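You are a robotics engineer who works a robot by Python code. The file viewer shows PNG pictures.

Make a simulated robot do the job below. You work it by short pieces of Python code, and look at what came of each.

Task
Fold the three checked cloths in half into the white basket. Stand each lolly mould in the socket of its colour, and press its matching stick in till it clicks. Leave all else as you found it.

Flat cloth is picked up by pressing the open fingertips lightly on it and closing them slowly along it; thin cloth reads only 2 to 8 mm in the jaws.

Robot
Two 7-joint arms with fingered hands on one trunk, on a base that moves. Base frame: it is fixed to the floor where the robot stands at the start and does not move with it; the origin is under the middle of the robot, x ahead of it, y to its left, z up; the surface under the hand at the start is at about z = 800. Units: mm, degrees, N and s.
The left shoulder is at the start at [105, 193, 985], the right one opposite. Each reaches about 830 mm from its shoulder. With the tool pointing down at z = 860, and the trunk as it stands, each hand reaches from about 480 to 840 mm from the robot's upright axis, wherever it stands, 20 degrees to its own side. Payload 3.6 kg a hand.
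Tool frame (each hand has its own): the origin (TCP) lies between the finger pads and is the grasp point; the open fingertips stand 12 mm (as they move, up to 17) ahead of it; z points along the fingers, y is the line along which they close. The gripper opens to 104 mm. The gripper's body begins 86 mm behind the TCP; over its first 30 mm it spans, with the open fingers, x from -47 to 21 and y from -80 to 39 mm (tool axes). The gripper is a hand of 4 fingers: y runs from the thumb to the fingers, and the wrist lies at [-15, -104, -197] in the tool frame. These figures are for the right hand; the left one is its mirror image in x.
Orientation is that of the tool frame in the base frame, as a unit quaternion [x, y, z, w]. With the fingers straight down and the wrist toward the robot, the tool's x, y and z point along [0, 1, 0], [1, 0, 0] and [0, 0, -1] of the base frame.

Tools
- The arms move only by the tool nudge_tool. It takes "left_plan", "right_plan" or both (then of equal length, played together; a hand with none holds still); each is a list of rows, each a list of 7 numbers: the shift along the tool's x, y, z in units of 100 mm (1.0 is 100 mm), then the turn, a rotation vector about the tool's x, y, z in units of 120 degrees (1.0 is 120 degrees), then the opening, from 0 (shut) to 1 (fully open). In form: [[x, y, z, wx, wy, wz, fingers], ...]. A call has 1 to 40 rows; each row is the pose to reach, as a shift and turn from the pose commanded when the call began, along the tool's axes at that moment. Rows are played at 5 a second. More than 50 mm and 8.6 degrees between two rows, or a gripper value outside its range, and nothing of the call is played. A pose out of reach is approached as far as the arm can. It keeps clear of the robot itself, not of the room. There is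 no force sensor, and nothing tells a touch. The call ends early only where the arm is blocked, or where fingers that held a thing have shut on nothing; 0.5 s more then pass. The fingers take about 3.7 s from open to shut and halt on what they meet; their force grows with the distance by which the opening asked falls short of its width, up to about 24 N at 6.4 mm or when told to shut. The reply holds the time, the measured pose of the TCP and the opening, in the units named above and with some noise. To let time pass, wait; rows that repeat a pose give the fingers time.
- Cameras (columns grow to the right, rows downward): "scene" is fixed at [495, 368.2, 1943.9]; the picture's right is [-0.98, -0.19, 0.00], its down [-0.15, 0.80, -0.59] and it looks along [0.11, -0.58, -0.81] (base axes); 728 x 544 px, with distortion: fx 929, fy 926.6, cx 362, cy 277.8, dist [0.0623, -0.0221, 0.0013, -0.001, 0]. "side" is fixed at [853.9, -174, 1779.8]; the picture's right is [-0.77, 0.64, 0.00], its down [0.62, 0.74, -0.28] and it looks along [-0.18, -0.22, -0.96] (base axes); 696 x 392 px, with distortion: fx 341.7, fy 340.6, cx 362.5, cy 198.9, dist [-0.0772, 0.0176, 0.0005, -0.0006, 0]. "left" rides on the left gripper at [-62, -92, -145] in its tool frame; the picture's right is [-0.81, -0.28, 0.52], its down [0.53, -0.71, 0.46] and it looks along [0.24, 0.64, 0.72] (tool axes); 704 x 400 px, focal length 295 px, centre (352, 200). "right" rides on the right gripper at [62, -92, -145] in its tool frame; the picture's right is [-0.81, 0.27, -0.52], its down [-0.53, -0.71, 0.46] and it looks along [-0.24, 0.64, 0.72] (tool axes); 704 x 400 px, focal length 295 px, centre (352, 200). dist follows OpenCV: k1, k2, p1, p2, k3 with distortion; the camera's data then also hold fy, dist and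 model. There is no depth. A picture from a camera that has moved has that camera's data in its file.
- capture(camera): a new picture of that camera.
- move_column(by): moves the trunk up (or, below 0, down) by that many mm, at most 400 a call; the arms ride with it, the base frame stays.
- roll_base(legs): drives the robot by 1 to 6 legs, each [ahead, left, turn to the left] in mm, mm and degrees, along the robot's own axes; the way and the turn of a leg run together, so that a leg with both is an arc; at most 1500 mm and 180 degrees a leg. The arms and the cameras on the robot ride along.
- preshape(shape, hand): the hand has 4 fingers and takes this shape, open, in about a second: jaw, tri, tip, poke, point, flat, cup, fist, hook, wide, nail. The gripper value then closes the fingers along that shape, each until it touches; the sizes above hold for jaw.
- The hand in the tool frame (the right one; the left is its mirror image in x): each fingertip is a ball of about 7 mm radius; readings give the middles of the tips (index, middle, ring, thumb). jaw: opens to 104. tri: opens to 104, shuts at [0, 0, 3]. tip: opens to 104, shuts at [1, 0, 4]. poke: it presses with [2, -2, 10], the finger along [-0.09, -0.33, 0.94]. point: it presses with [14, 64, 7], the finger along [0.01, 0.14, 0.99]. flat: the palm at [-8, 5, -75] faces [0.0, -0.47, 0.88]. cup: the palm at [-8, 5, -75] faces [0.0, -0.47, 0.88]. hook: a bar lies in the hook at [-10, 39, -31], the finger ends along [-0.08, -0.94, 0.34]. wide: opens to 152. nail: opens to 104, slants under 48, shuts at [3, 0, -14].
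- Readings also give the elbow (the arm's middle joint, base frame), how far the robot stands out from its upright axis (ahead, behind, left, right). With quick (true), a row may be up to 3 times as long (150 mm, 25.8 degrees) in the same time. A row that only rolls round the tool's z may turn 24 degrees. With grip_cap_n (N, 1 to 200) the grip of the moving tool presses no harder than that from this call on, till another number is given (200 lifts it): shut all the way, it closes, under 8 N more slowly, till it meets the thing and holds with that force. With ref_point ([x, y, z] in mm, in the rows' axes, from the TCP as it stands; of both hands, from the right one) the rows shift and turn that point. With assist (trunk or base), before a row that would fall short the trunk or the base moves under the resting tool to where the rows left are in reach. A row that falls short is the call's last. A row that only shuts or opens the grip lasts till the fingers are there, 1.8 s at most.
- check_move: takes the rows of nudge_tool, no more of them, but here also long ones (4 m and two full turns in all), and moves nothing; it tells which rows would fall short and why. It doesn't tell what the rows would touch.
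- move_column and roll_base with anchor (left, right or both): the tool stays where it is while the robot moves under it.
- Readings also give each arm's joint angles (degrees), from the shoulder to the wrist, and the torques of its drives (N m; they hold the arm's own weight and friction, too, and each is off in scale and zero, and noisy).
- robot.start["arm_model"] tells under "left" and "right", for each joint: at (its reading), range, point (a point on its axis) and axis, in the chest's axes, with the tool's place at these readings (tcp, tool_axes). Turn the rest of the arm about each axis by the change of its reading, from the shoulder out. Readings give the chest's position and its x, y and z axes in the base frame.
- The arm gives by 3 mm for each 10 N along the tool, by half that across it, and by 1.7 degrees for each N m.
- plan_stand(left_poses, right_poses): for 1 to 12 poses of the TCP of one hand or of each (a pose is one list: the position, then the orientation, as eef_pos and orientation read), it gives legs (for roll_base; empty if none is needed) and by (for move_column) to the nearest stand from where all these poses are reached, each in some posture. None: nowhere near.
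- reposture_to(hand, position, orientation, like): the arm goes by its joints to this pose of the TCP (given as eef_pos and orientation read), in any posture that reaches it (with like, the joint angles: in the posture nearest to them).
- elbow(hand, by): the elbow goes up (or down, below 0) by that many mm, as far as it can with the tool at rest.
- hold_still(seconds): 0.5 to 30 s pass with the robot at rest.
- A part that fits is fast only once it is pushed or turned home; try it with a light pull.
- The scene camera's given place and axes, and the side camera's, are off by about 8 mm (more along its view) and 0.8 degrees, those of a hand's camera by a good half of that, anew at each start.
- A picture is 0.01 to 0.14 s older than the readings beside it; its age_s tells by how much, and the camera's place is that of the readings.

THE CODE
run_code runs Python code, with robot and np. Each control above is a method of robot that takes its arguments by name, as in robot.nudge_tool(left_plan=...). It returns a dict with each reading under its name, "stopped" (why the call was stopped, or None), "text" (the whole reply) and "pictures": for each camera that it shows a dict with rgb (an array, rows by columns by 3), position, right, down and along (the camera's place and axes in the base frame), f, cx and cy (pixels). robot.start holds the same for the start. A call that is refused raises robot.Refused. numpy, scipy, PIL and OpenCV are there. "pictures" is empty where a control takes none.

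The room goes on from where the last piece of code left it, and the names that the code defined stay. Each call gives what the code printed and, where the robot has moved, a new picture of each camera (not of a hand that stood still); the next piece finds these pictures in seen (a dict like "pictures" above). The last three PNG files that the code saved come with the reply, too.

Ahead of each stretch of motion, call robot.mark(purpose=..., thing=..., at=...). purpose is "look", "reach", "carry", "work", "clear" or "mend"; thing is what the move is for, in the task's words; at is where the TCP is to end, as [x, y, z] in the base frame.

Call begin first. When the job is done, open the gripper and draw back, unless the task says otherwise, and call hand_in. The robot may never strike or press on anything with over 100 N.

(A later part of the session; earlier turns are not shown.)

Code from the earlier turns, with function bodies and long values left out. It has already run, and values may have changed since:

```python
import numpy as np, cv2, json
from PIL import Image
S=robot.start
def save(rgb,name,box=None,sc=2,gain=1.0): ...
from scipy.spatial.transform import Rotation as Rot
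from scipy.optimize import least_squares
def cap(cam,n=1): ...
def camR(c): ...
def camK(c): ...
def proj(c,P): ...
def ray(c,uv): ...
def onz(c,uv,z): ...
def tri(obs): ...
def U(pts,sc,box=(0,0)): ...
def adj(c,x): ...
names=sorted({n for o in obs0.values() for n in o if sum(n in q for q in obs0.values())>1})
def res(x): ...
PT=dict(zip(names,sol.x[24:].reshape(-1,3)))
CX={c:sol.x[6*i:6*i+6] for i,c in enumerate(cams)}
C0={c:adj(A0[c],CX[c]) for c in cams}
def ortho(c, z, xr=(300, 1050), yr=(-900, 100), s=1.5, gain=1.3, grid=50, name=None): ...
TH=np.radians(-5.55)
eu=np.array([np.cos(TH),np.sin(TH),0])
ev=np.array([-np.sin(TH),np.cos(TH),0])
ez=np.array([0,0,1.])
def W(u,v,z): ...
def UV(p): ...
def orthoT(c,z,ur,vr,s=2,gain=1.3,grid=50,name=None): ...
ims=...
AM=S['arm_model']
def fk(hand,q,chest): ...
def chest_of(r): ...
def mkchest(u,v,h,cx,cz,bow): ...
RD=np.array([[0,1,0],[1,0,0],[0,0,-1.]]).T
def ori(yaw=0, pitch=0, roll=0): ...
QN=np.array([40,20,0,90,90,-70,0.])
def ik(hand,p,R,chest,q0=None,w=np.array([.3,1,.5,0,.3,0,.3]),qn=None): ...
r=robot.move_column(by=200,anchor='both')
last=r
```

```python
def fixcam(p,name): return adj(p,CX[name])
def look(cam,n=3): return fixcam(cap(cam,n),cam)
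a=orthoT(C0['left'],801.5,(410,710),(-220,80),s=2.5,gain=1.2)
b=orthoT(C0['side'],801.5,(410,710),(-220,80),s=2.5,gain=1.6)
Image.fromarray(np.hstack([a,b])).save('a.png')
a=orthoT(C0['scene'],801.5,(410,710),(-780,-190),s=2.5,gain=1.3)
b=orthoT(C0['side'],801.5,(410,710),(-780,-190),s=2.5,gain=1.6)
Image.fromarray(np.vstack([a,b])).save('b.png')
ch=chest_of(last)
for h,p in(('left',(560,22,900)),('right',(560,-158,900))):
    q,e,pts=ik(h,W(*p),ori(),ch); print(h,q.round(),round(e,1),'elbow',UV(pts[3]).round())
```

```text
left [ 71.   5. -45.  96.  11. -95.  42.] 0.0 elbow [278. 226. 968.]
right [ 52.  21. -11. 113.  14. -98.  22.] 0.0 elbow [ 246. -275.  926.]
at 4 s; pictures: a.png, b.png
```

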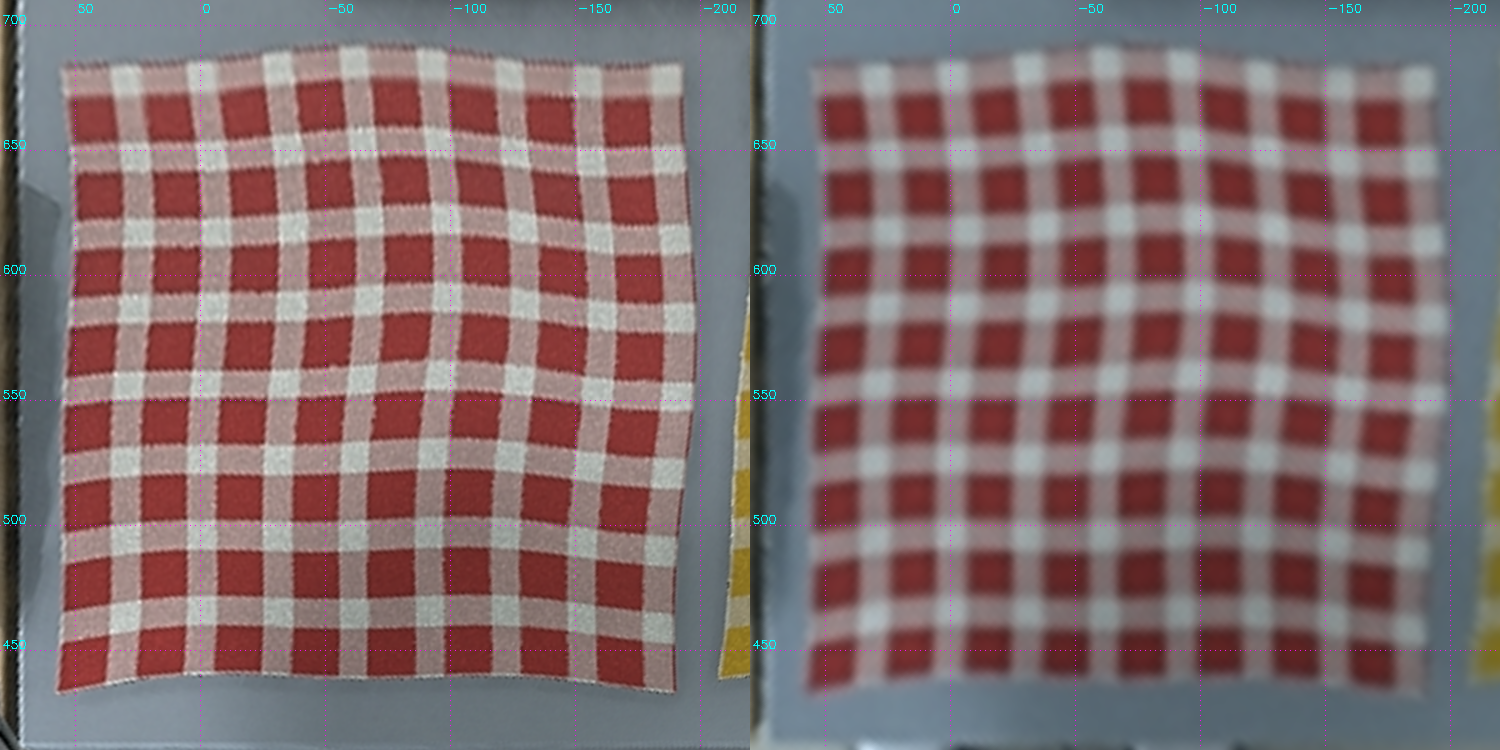

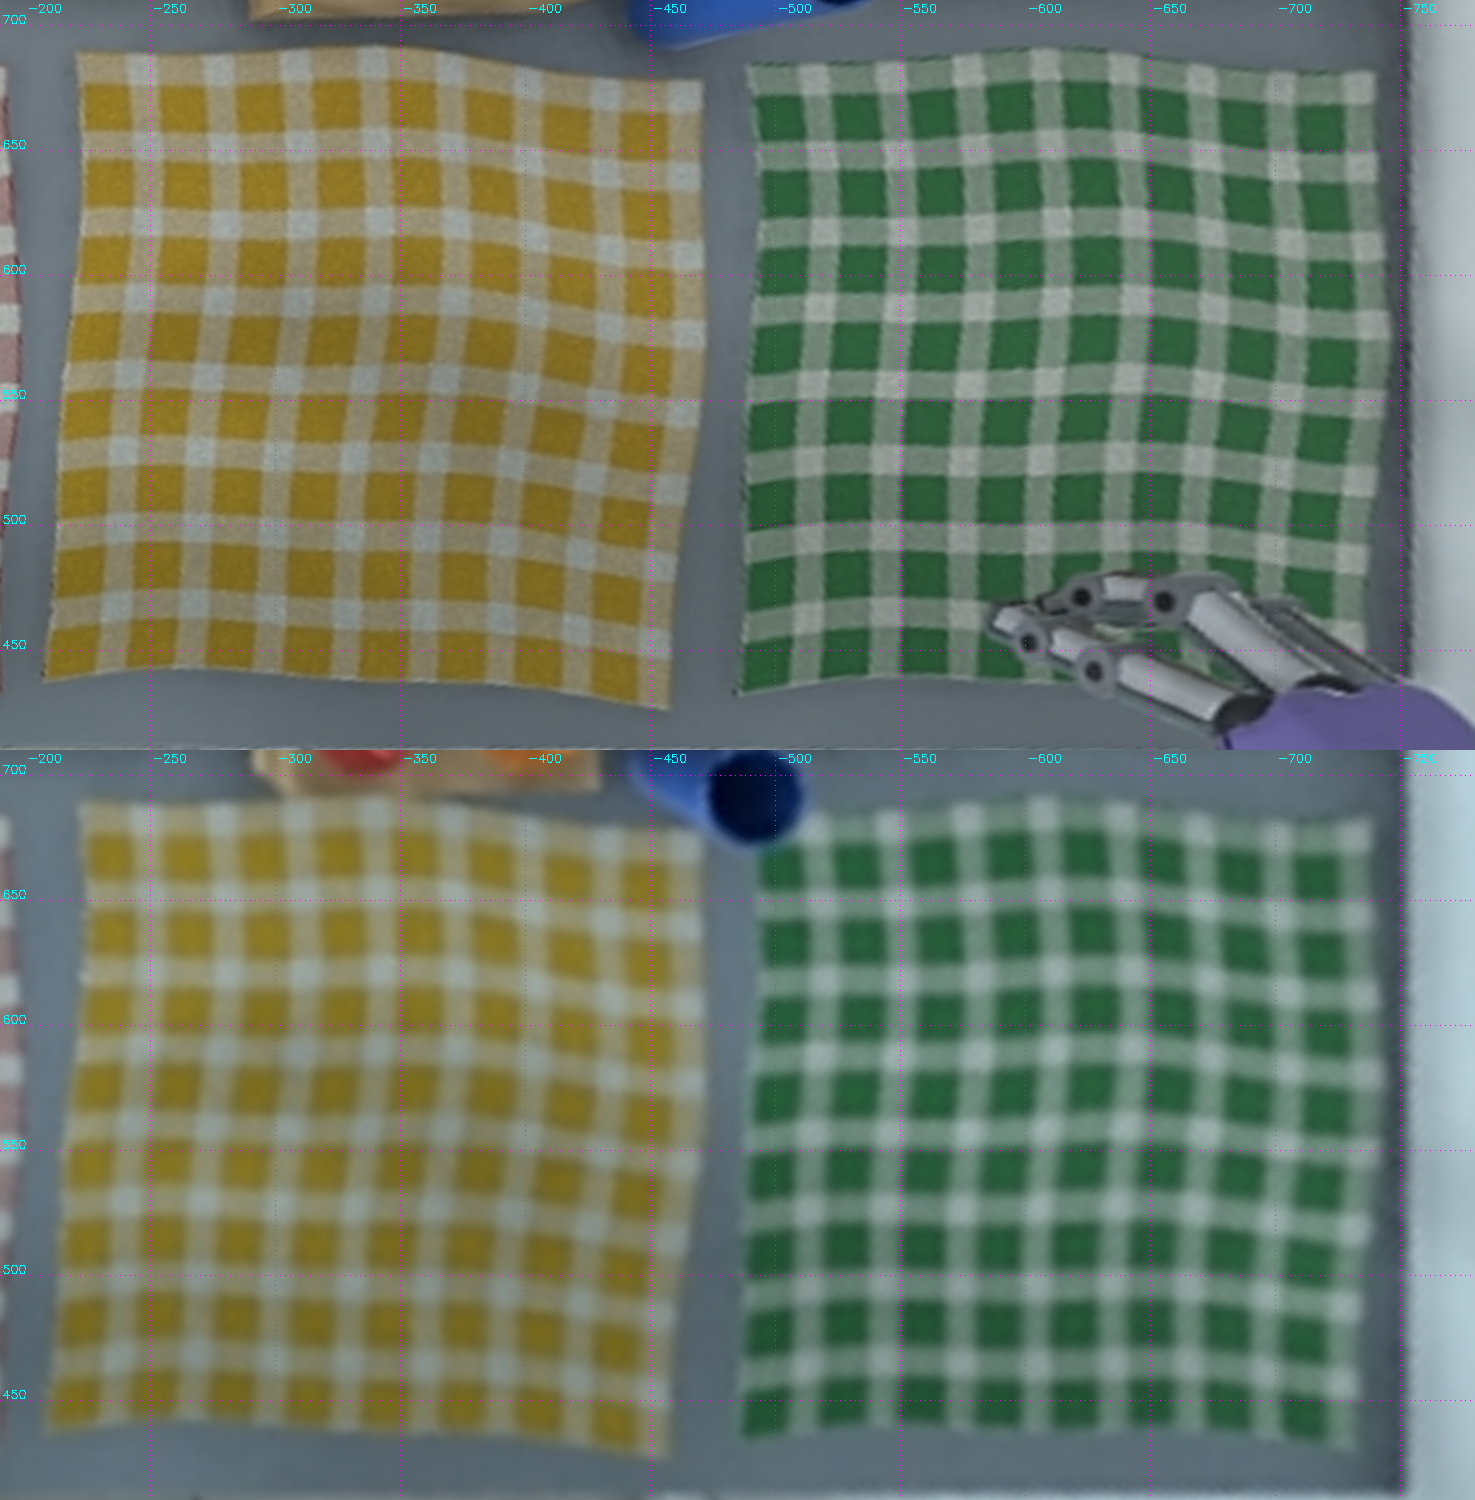

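```python
def quat(R): return Rot.from_matrix(R).as_quat().tolist()
tg={}
for h,p in(('left',(561,22,890)),('right',(560,-165,890))):
    q,e,pts=ik(h,W(*p),ori(),ch); q0=np.array(last[h+'_joint angles']); tg[h]=(W(*p),q)
    for t in np.linspace(0,1,7):
        a,R,pts=fk(h,q0+(q-q0)*t,ch); print(h,UV(a).round(),'elb',UV(pts[3]).round(),'z',R[:,2].round(2).tolist())
```

```text
left [ 420.   -1. 1022.] elb [ 337.  290. 1264.] z [-0.0, -0.0, -1.0]
left [ 442.  -42. 1026.] elb [ 350.  280. 1212.] z [0.03, -0.07, -1.0]
left [ 469.  -67. 1028.] elb [ 353.  269. 1159.] z [0.06, -0.13, -0.99]
left [ 500.  -73. 1021.] elb [ 347.  259. 1106.] z [0.09, -0.17, -0.98]
left [532. -58. 999.] elb [ 332.  248. 1055.] z [0.1, -0.16, -0.98]
left [556. -25. 955.] elb [ 307.  237. 1007.] z [0.08, -0.1, -0.99]
left [561.  22. 890.] elb [274. 225. 964.] z [-0.0, -0.0, -1.0]
right [ 397. -409. 1027.] elb [  18. -491. 1161.] z [-0.0, 0.0, -1.0]
right [ 376. -461.  981.] elb [  -4. -476. 1108.] z [-0.03, -0.01, -1.0]
right [ 369. -470.  919.] elb [  -1. -453. 1044.] z [-0.06, 0.04, -1.0]
right [ 389. -434.  860.] elb [  30. -421.  981.] z [-0.09, 0.11, -0.99]
right [ 438. -362.  826.] elb [  86. -379.  934.] z [-0.11, 0.14, -0.98]
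right [ 501. -267.  835.] elb [ 159. -330.  913.] z [-0.09, 0.11, -0.99]
right [ 560. -165.  890.] elb [ 238. -277.  922.] z [-0.0, 0.0, -1.0]
at 4 s; pictures: none, as the robot has not moved
```

```python
def brief(r):
    if r['stopped']: print('STOPPED',r['stopped'])
    extra=[l for l in r['text'].split('\n') if not l.startswith(('clock','left_','right_','trunk travel','robot x','stands out','chest '))]
    if extra: print('\n'.join(extra))
    for h in('left','right'):
        print(h,'uvz',UV(r[h+'_eef_pos']),'open',r[h+'_opening'],'elbow',UV(r[h+'_elbow']).round(),'q',np.round(r[h+'_joint angles']))
    print('t',r['clock'],'base',r['robot x, y, heading'],'chest',r['chest position'],'out',r['stands out'])
robot.mark(purpose='reach',thing='red checked cloth',at=W(561,22,812).round().tolist())
r=robot.reposture_to(hand='left',position=tg['left'][0].tolist(),orientation=quat(ori()),like=tg['left'][1].tolist()); brief(r)
p=W(560,-165,925); q,e,_=ik('right',p,ori(),chest_of(r))
robot.mark(purpose='reach',thing='red checked cloth',at=W(560,-165,812).round().tolist())
r=robot.reposture_to(hand='right',position=p.tolist(),orientation=quat(ori()),like=q.tolist()); brief(r); last=r
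```

```text
left uvz [560.4  21.8 889.4] open 103.7 elbow [279. 234. 970.] q [ 71.   6. -48.  95.  12. -93.  44.]
right uvz [ 397.5 -409.1 1028. ] open 103.7 elbow [  19. -490. 1161.] q [-51.  66.  92. 125.  86. -66.  13.]
t 6.1 base [2.1, -2.6, -0.0] chest [50.0, 0.0, 1189.3] out [640.0, 260.0, 270.0, 560.0]
left uvz [560.6  21.6 890.1] open 103.7 elbow [280. 234. 971.] q [ 72.   6. -48.  95.  12. -93.  44.]
right uvz [ 559.9 -164.5  924.7] open 103.7 elbow [ 262. -314.  954.] q [ 57.  29. -17. 115.  23. -99.  30.]
t 9.8 base [2.1, -2.6, -0.0] chest [50.1, 0.1, 1189.1] out [640.0, 260.0, 270.0, 410.0]
at 10 s; pictures: scene, right, left, side
```

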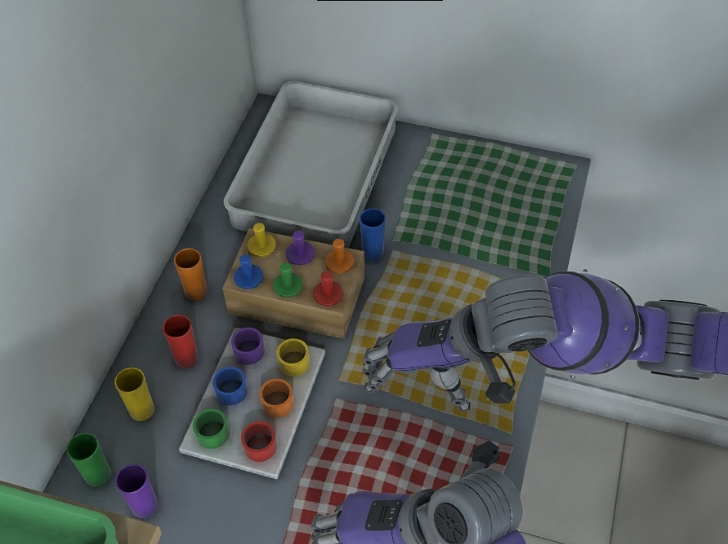

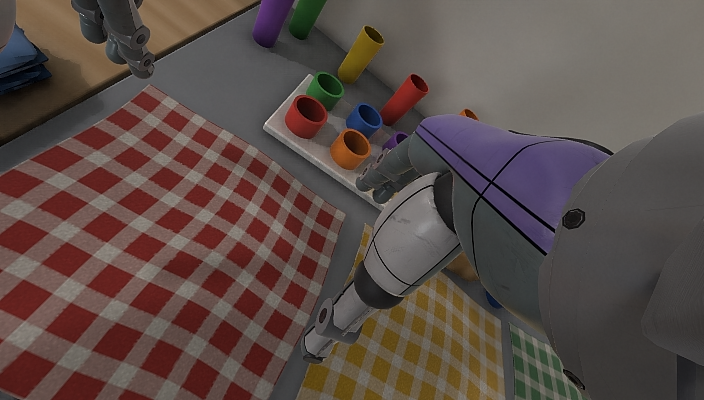

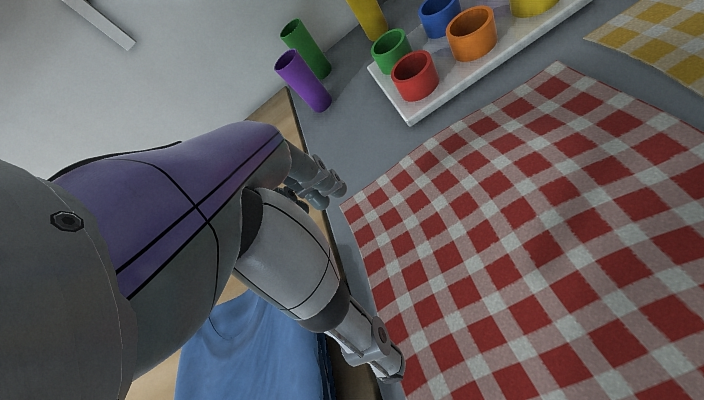

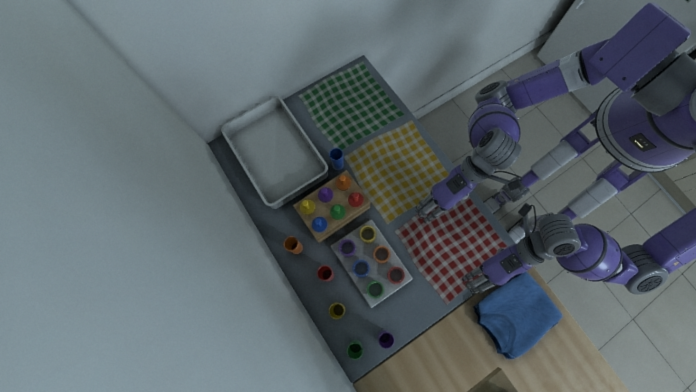

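```python
from scipy.spatial.transform import Slerp
VIEWS=[]
def store(tag,cams=('left','right'),n=4):
    out={}
    for c in cams:
        p=cap(c,n); p['cam']=c; p['tag']=tag; p['state']={k:v for k,v in last.items() if k!='pictures'}; VIEWS.append(p); out[c]=p
    return out
A1=store('red_hi',('left','right','scene','side'))
CMD={'left':[tg['left'][0].copy(),ori(),1.0],'right':[W(560,-165,925),ori(),1.0]}
def sync(r,hands=('left','right')):
    for h in hands:
        CMD[h][0]=np.array(r[h+'_eef_pos'],float); CMD[h][1]=Rot.from_quat(r[h+'_orientation']).as_matrix()
def seg(a,b,n,ease=False):
    sl=Slerp([0,1],Rot.from_matrix([a[1],b[1]])); out=[]
    for i in range(1,n+1):
        t=i/n
        if ease: t=0.5*t+0.5*(3*t*t-2*t**3)
        out.append([a[0]+(b[0]-a[0])*t,sl(t).as_matrix(),a[2]+(b[2]-a[2])*t])
    return out
def path(h,keys,smooth=0,start=None):
    # keys: (uvz or None, R or None, opening or None, rows)
    cur=list(start or CMD[h]); s0=cur; out=[]
    for p,R,g,n in keys:
        nx=[cur[0] if p is None else W(*p),cur[1] if R is None else R,cur[2] if g is None else g]
        out+=seg(cur,nx,n); cur=nx
    for k in range(smooth):
        P=np.array([s0[0]]+[o[0] for o in out]); Q=P.copy(); Q[1:-1]=.25*P[:-2]+.5*P[1:-1]+.25*P[2:]
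        for o,q in zip(out,Q[1:]): o[0]=q
    return out
def rows(h,poses):
    p0,R0,_=CMD[h]
    return [list(R0.T@(p-p0)/100)+list(np.degrees(Rot.from_matrix(R0.T@R).as_rotvec())/120)+[float(np.clip(g,0,1))] for p,R,g in poses]
def check(left=None,right=None):
    kw={h+'_plan':rows(h,p) for h,p in(('left',left),('right',right)) if p}
    return robot.check_move(**kw)['text']
def play(left=None,right=None,quiet=False,**opt):
    global last
    kw={h+'_plan':rows(h,p) for h,p in(('left',left),('right',right)) if p}
    r=robot.nudge_tool(**kw,**opt); last=r
    for h,p in(('left',left),('right',right)):
        if p:
            CMD[h]=[p[-1][0].copy(),p[-1][1].copy(),p[-1][2]]
            if r['stopped'] or np.linalg.norm(np.array(r[h+'_eef_pos'])-p[-1][0])>15: sync(r,(h,)); print('resynced',h)
    if not quiet: brief(r)
    return r
def err(r,h):
    dp=UV(np.array(r[h+'_eef_pos'])-CMD[h][0]); dr=np.degrees((Rot.from_quat(r[h+'_orientation'])*Rot.from_matrix(CMD[h][1]).inv()).as_rotvec())
    print(h,'dev',dp,'rot',UV(dr),'tq',np.array(r[h+'_joint torques']).round(2).tolist(),'tips',r[h+'_fingertips'],'open',r[h+'_opening'])
L=path('left',[((561,22,828),ori(),0.58,7)]); Rr=path('right',[((560,-165,828),ori(),0.58,7)])
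print(check(L,Rr))
r=play(L,Rr); err(r,'left'); err(r,'right')
A2=store('red_lo',('left','right','scene','side'))
```

```text
every row is in reach
left fingertips at the last pose, as now bent (base frame): [[618.0, -44.0, 825.0], [620.0, -27.0, 824.0], [623.0, -10.0, 828.0], [502.0, -27.0, 826.0]]
right fingertips at the last pose, as now bent (base frame): [[600.0, -218.0, 825.0], [599.0, -235.0, 824.0], [597.0, -252.0, 828.0], [483.0, -213.0, 826.0]]
left joints allow a turn about the tool's z of: [110.0, -90.0]
right joints allow a turn about the tool's z of: [60.0, -190.0]
left uvz [561.   22.  827.4] open 59.3 elbow [259. 234. 950.] q [ 66.   7. -50.  90.   8. -84.  45.]
right uvz [ 560.1 -164.9  828.3] open 59.5 elbow [ 218. -313.  926.] q [ 47.  28. -19. 108.  17. -83.  30.]
t 11.7 base [2.1, -2.6, -0.0] chest [50.1, 0.0, 1189.1] out [630.0, 260.0, 280.0, 410.0]
left dev [ 0.  -0.  -0.6] rot [0.  0.  0.1] tq [18.17, -2.58, 3.71, 5.14, -0.26, 0.23, 0.15] tips [[-5.7, 36.5, 3.6], [10.8, 38.5, 3.4], [26.5, 37.9, 0.4], [1.0, -36.4, 2.9]] open 59.3
right dev [0.1 0.1 0.3] rot [0.2 0.  0.1] tq [11.44, 4.55, 4.37, 5.5, -0.3, 0.67, -0.02] tips [[5.3, 35.0, 3.9], [-11.2, 38.3, 3.8], [-26.7, 37.8, -0.5], [1.5, -37.0, 2.8]] open 59.5
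at 12 s; pictures: scene, right, left, side
```

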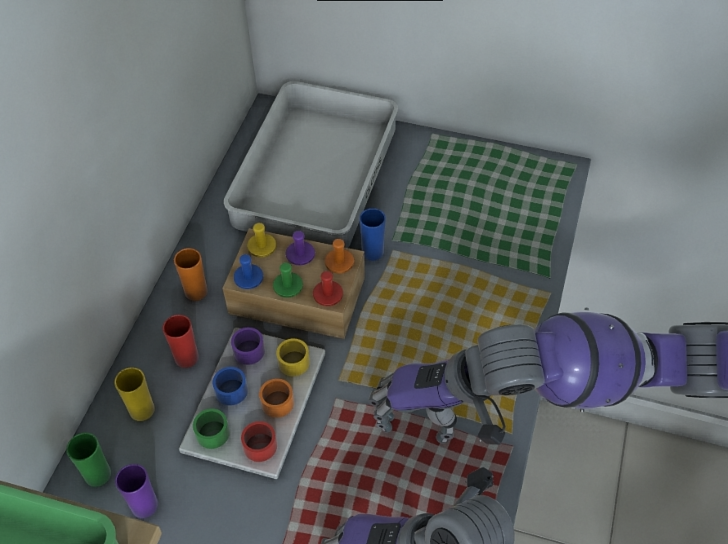

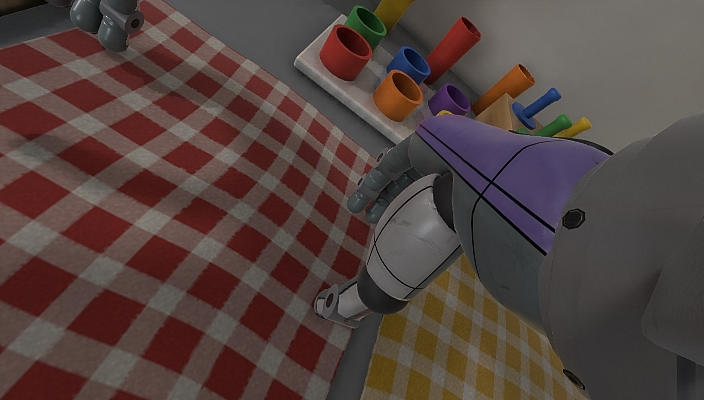

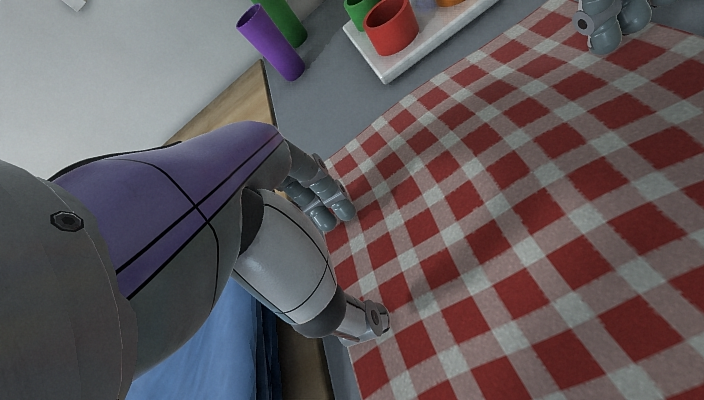

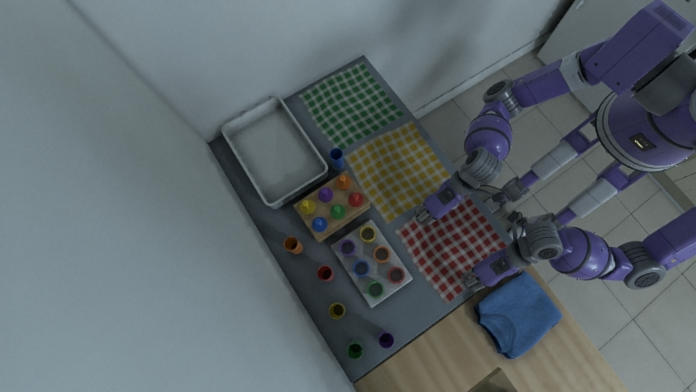

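```python
ims=[]
for A in(A1,A2):
    ims.append(np.hstack([orthoT(fixcam(A[c],c),801.5,(410,710),(-220,80),s=2.5,gain=g) for c,g in(('left',1.4),('right',2.0))]))
Image.fromarray(np.vstack(ims)).save('a.png')
```

```text
at 12 s; pictures: a.png
```

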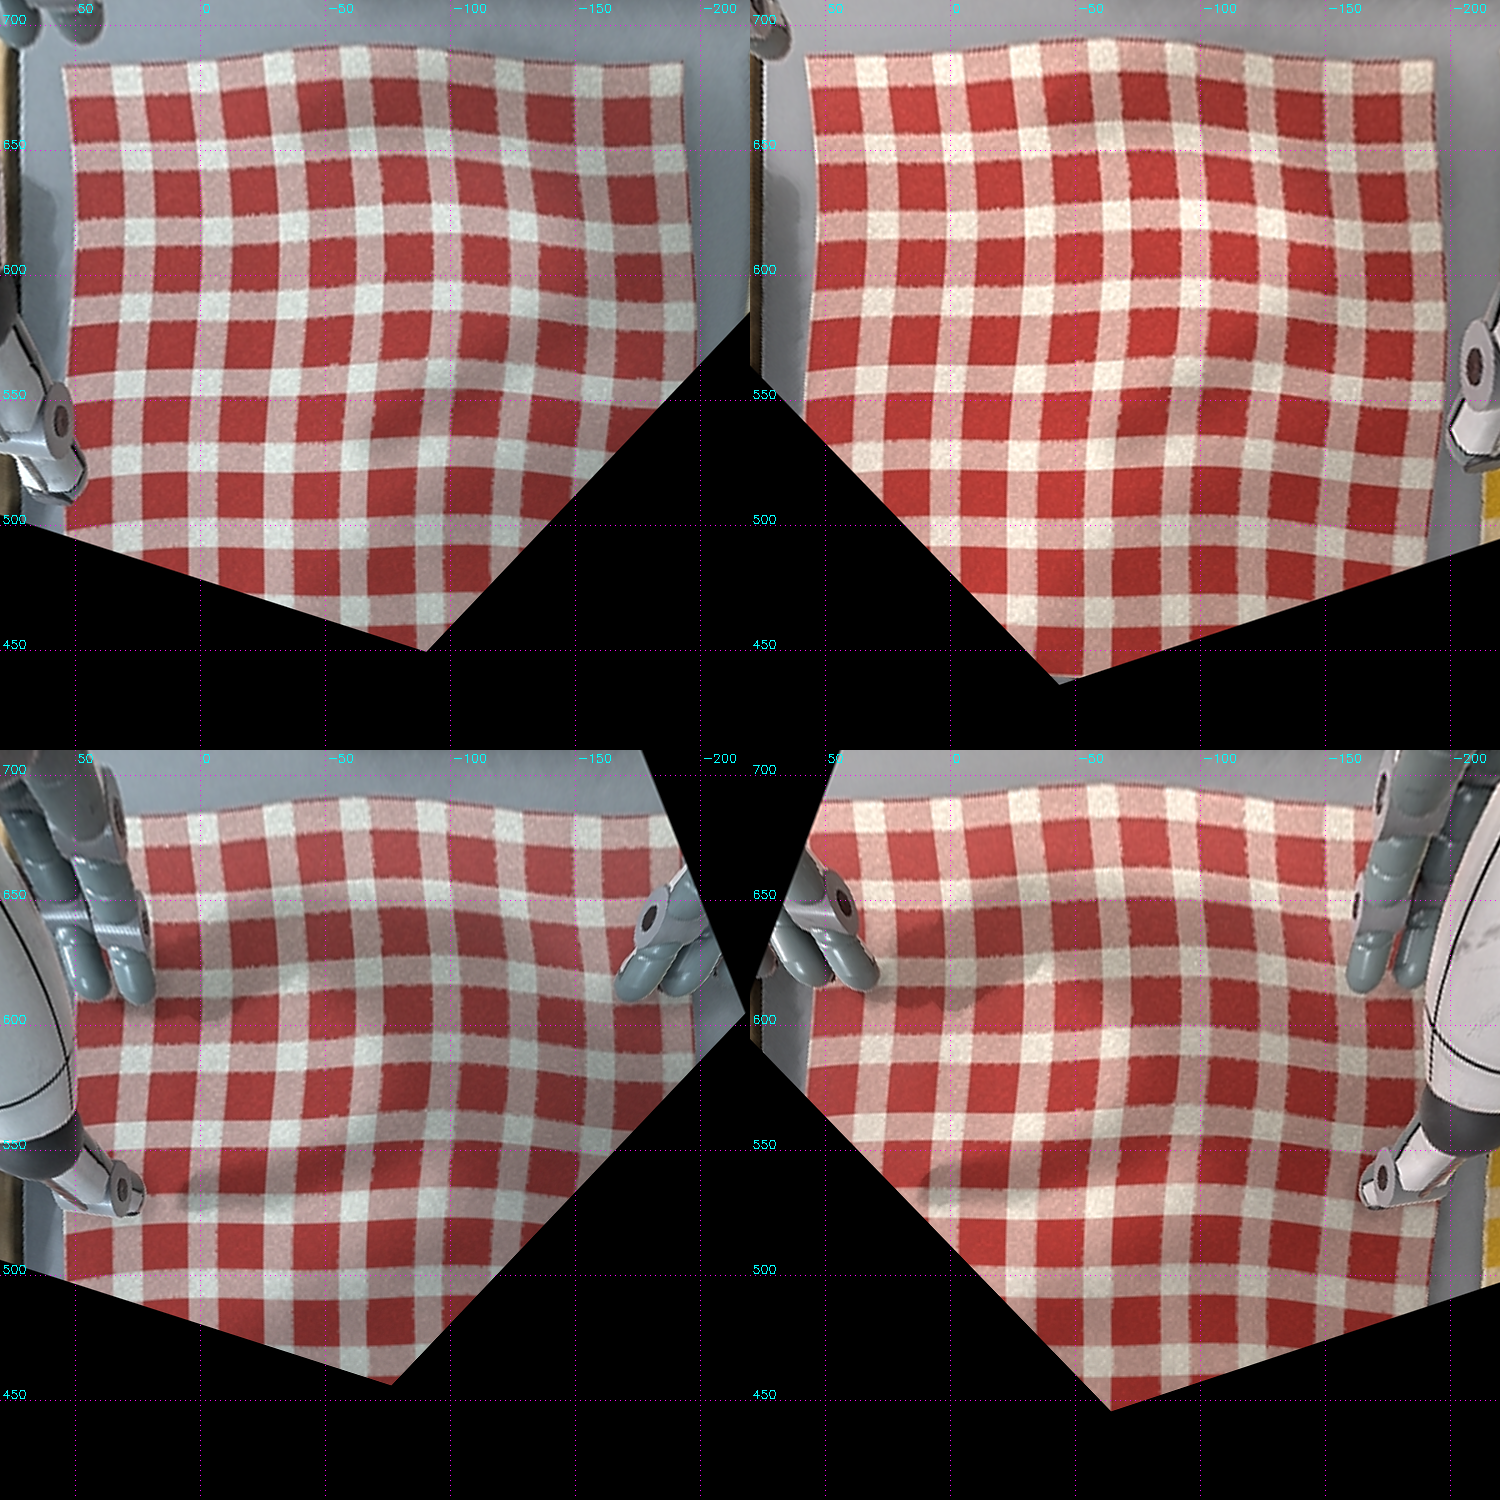

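```python
L=path('left',[((561,22,816),None,None,2),((561,22,811),None,None,2)]); Rr=path('right',[((561,-165,816),None,None,2),((561,-165,811),None,None,2)])
r=play(L,Rr); err(r,'left'); err(r,'right')
```

```text
left joints allow a turn about the tool's z of: [110.0, -90.0]
right joints allow a turn about the tool's z of: [60.0, -160.0]
left uvz [561.6  22.2 812.7] open 59.8 elbow [255. 234. 946.] q [ 65.   7. -51.  89.   8. -81.  46.]
right uvz [ 561.2 -164.6  813. ] open 59.8 elbow [ 213. -312.  923.] q [ 46.  28. -19. 106.  16. -80.  30.]
t 12.8 base [2.1, -2.6, -0.0] chest [49.6, 0.1, 1189.2] out [630.0, 260.0, 280.0, 400.0]
left dev [0.6 0.2 1.7] rot [ 0.  -0.2  0.1] tq [15.28, -2.9, 2.58, 4.3, -0.07, -0.07, 0.16] tips [[-6.0, 37.1, 4.0], [10.8, 36.7, 4.7], [26.5, 37.9, 0.4], [-0.5, -38.0, 3.6]] open 59.8
right dev [0.2 0.4 2. ] rot [ 0.1 -0.2  0.1] tq [9.8, 3.75, 3.32, 4.37, -0.15, 0.37, -0.02] tips [[5.9, 36.9, 3.5], [-11.3, 37.0, 4.2], [-26.7, 37.8, -0.5], [0.1, -38.3, 3.2]] open 59.8
at 13 s; pictures: scene, right, left, side
```

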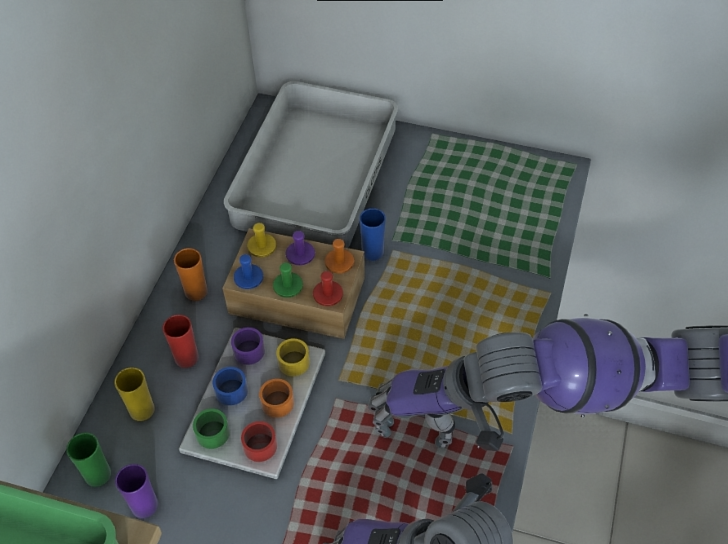

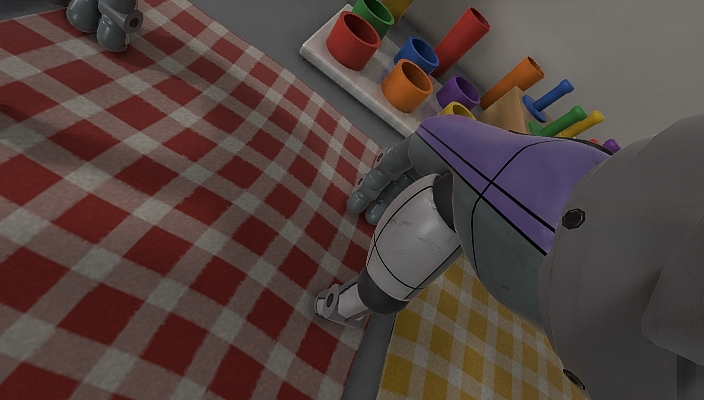

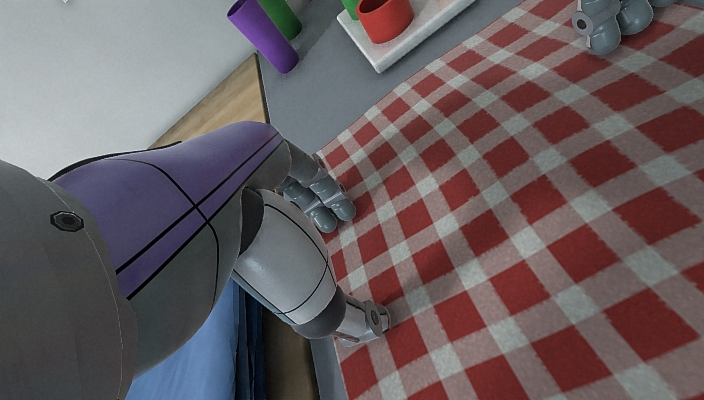

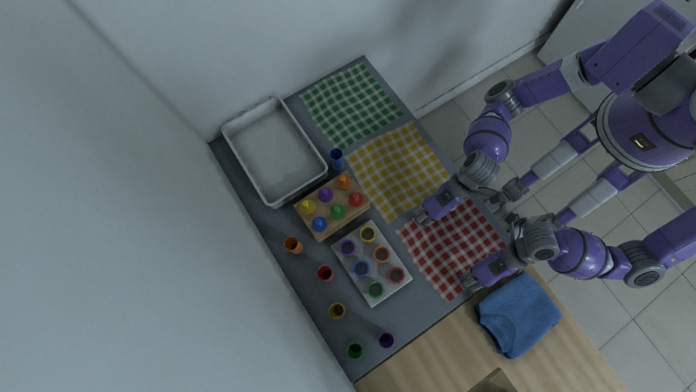

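```python
robot.mark(purpose='work',thing='red checked cloth',at=W(561,-72,811).round().tolist())
L=path('left',[(None,None,0.0,11),(None,None,0.0,1)]); Rr=path('right',[(None,None,0.0,11),(None,None,0.0,1)])
r=play(L,Rr); err(r,'left'); err(r,'right')
```

```text
resynced left
resynced right
STOPPED stopped in row 2 (left hand): the held thing left the tool; the commanded pose is now the measured one
left joints allow a turn about the tool's z of: [110.0, -90.0]
right joints allow a turn about the tool's z of: [60.0, -160.0]
stopped in row 2 (left hand): the held thing left the tool; the commanded pose is now the measured one
left uvz [560.1  22.  813. ] open 50.9 elbow [254. 234. 946.] q [ 65.   7. -51.  89.   8. -82.  46.]
right uvz [ 560.8 -164.4  813.1] open 32.9 elbow [ 213. -312.  923.] q [ 46.  28. -19. 106.  16. -80.  30.]
t 14.4 base [2.1, -2.6, -0.0] chest [49.7, 0.1, 1189.1] out [630.0, 260.0, 280.0, 400.0]
left dev [0. 0. 0.] rot [ 0.  0. -0.] tq [18.04, -3.47, 2.98, 4.03, -0.27, 0.17, 0.03] tips [[-6.3, 33.0, 4.1], [11.7, 31.4, 3.8], [27.1, 31.9, 0.4], [0.5, -33.6, 3.5]] open 50.9
right dev [0. 0. 0.] rot [ 0.  0. -0.] tq [10.71, 4.17, 3.78, 5.05, -0.12, 0.27, -0.02] tips [[5.8, 21.8, 4.0], [-11.5, 24.8, 3.1], [-27.0, 18.9, 0.6], [0.4, -22.1, 1.7]] open 32.9
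at 14 s; pictures: scene, right, left, side
```

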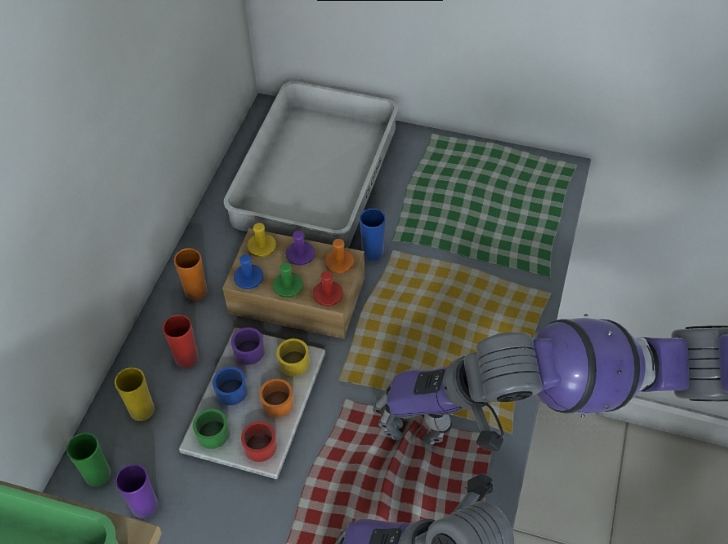

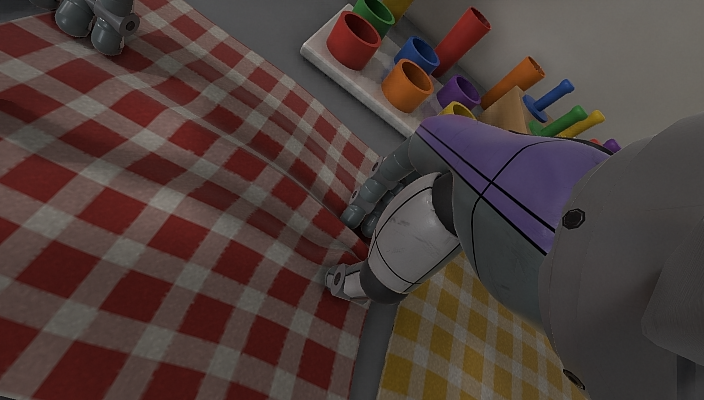

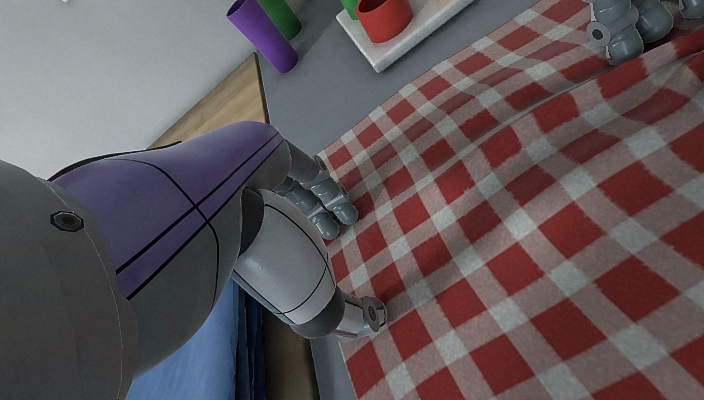

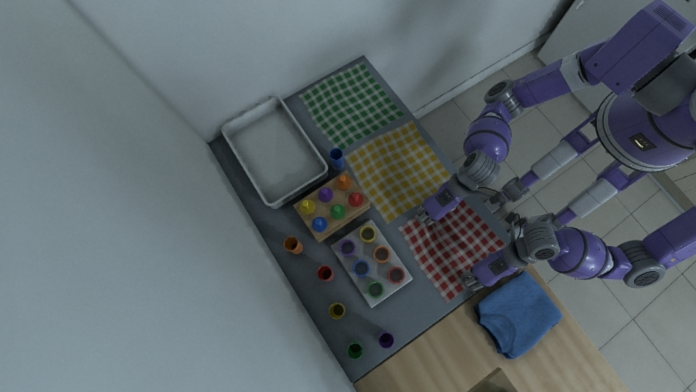

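```python
CMD['left'][2]=0.49; CMD['right'][2]=0.32
L=path('left',[((561,22,811.5),ori(),0.40,1),(None,None,0.0,1),(None,None,0.0,1)]); Rr=path('right',[((561,-165,811.5),ori(),0.28,1),(None,None,0.0,1),(None,None,0.0,1)])
r=play(L,Rr); err(r,'left'); err(r,'right')
```

```text
resynced left
resynced right
STOPPED stopped in row 3 (left hand): the held thing left the tool; the commanded pose is now the measured one
left joints allow a turn about the tool's z of: [110.0, -90.0]
right joints allow a turn about the tool's z of: [60.0, -160.0]
stopped in row 3 (left hand): the held thing left the tool; the commanded pose is now the measured one
left uvz [562.7  22.3 813.5] open 0.0 elbow [255. 234. 946.] q [ 66.   7. -50.  88.   8. -81.  45.]
right uvz [ 561.9 -165.   814.3] open 7.7 elbow [ 213. -312.  923.] q [ 46.  28. -19. 106.  16. -80.  30.]
t 18.1 base [2.1, -2.6, -0.0] chest [49.9, 0.2, 1189.1] out [610.0, 260.0, 280.0, 400.0]
left dev [0. 0. 0.] rot [-0. -0.  0.] tq [15.51, -2.96, 2.58, 4.31, 0.01, -0.08, 0.08] tips [[-6.3, 5.5, 5.1], [10.3, 11.2, 3.4], [27.4, 0.8, 0.5], [1.4, -4.2, 3.2]] open 0.0
right dev [0. 0. 0.] rot [ 0.  0. -0.] tq [10.5, 5.15, 4.1, 4.47, -0.56, 0.19, -0.1] tips [[5.1, 11.9, 4.7], [-11.8, 10.6, 2.6], [-26.4, 6.8, 0.3], [0.9, -2.0, 0.4]] open 7.7
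at 18 s; pictures: scene, right, left, side
```

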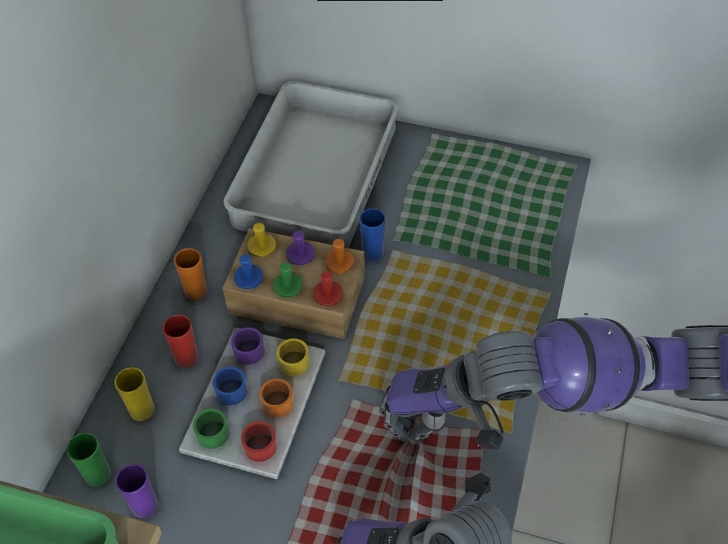

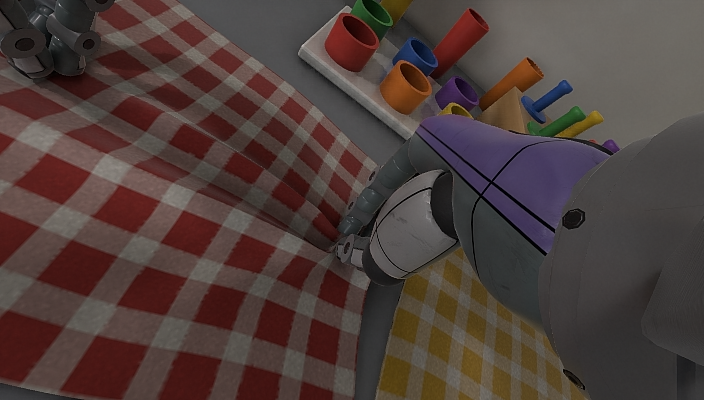

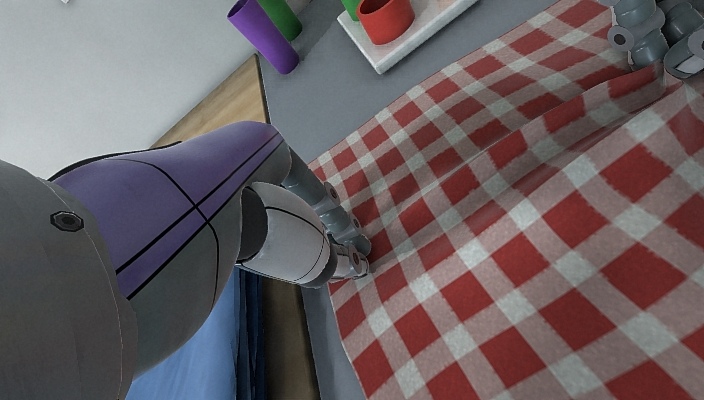

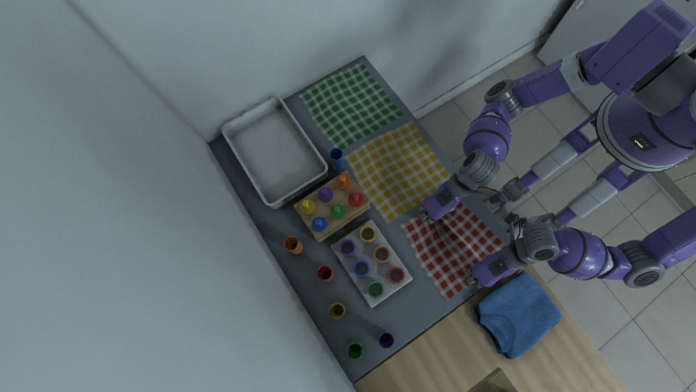

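```python
A=store('red_pinch1',('left','right','side'))
save(A['left']['rgb'],'a.png',box=(260,0,704,400),sc=3,gain=1.6)
save(A['right']['rgb'],'b.png',box=(0,0,444,400),sc=3,gain=2.5)
ims=[orthoT(fixcam(A[c],c),801.5,(410,710),(-220,80),s=2.5,gain=g) for c,g in(('left',1.4),('side',1.7))]
Image.fromarray(np.hstack(ims)).save('c.png')
```

```text
at 18 s; pictures: a.png, b.png, c.png
```

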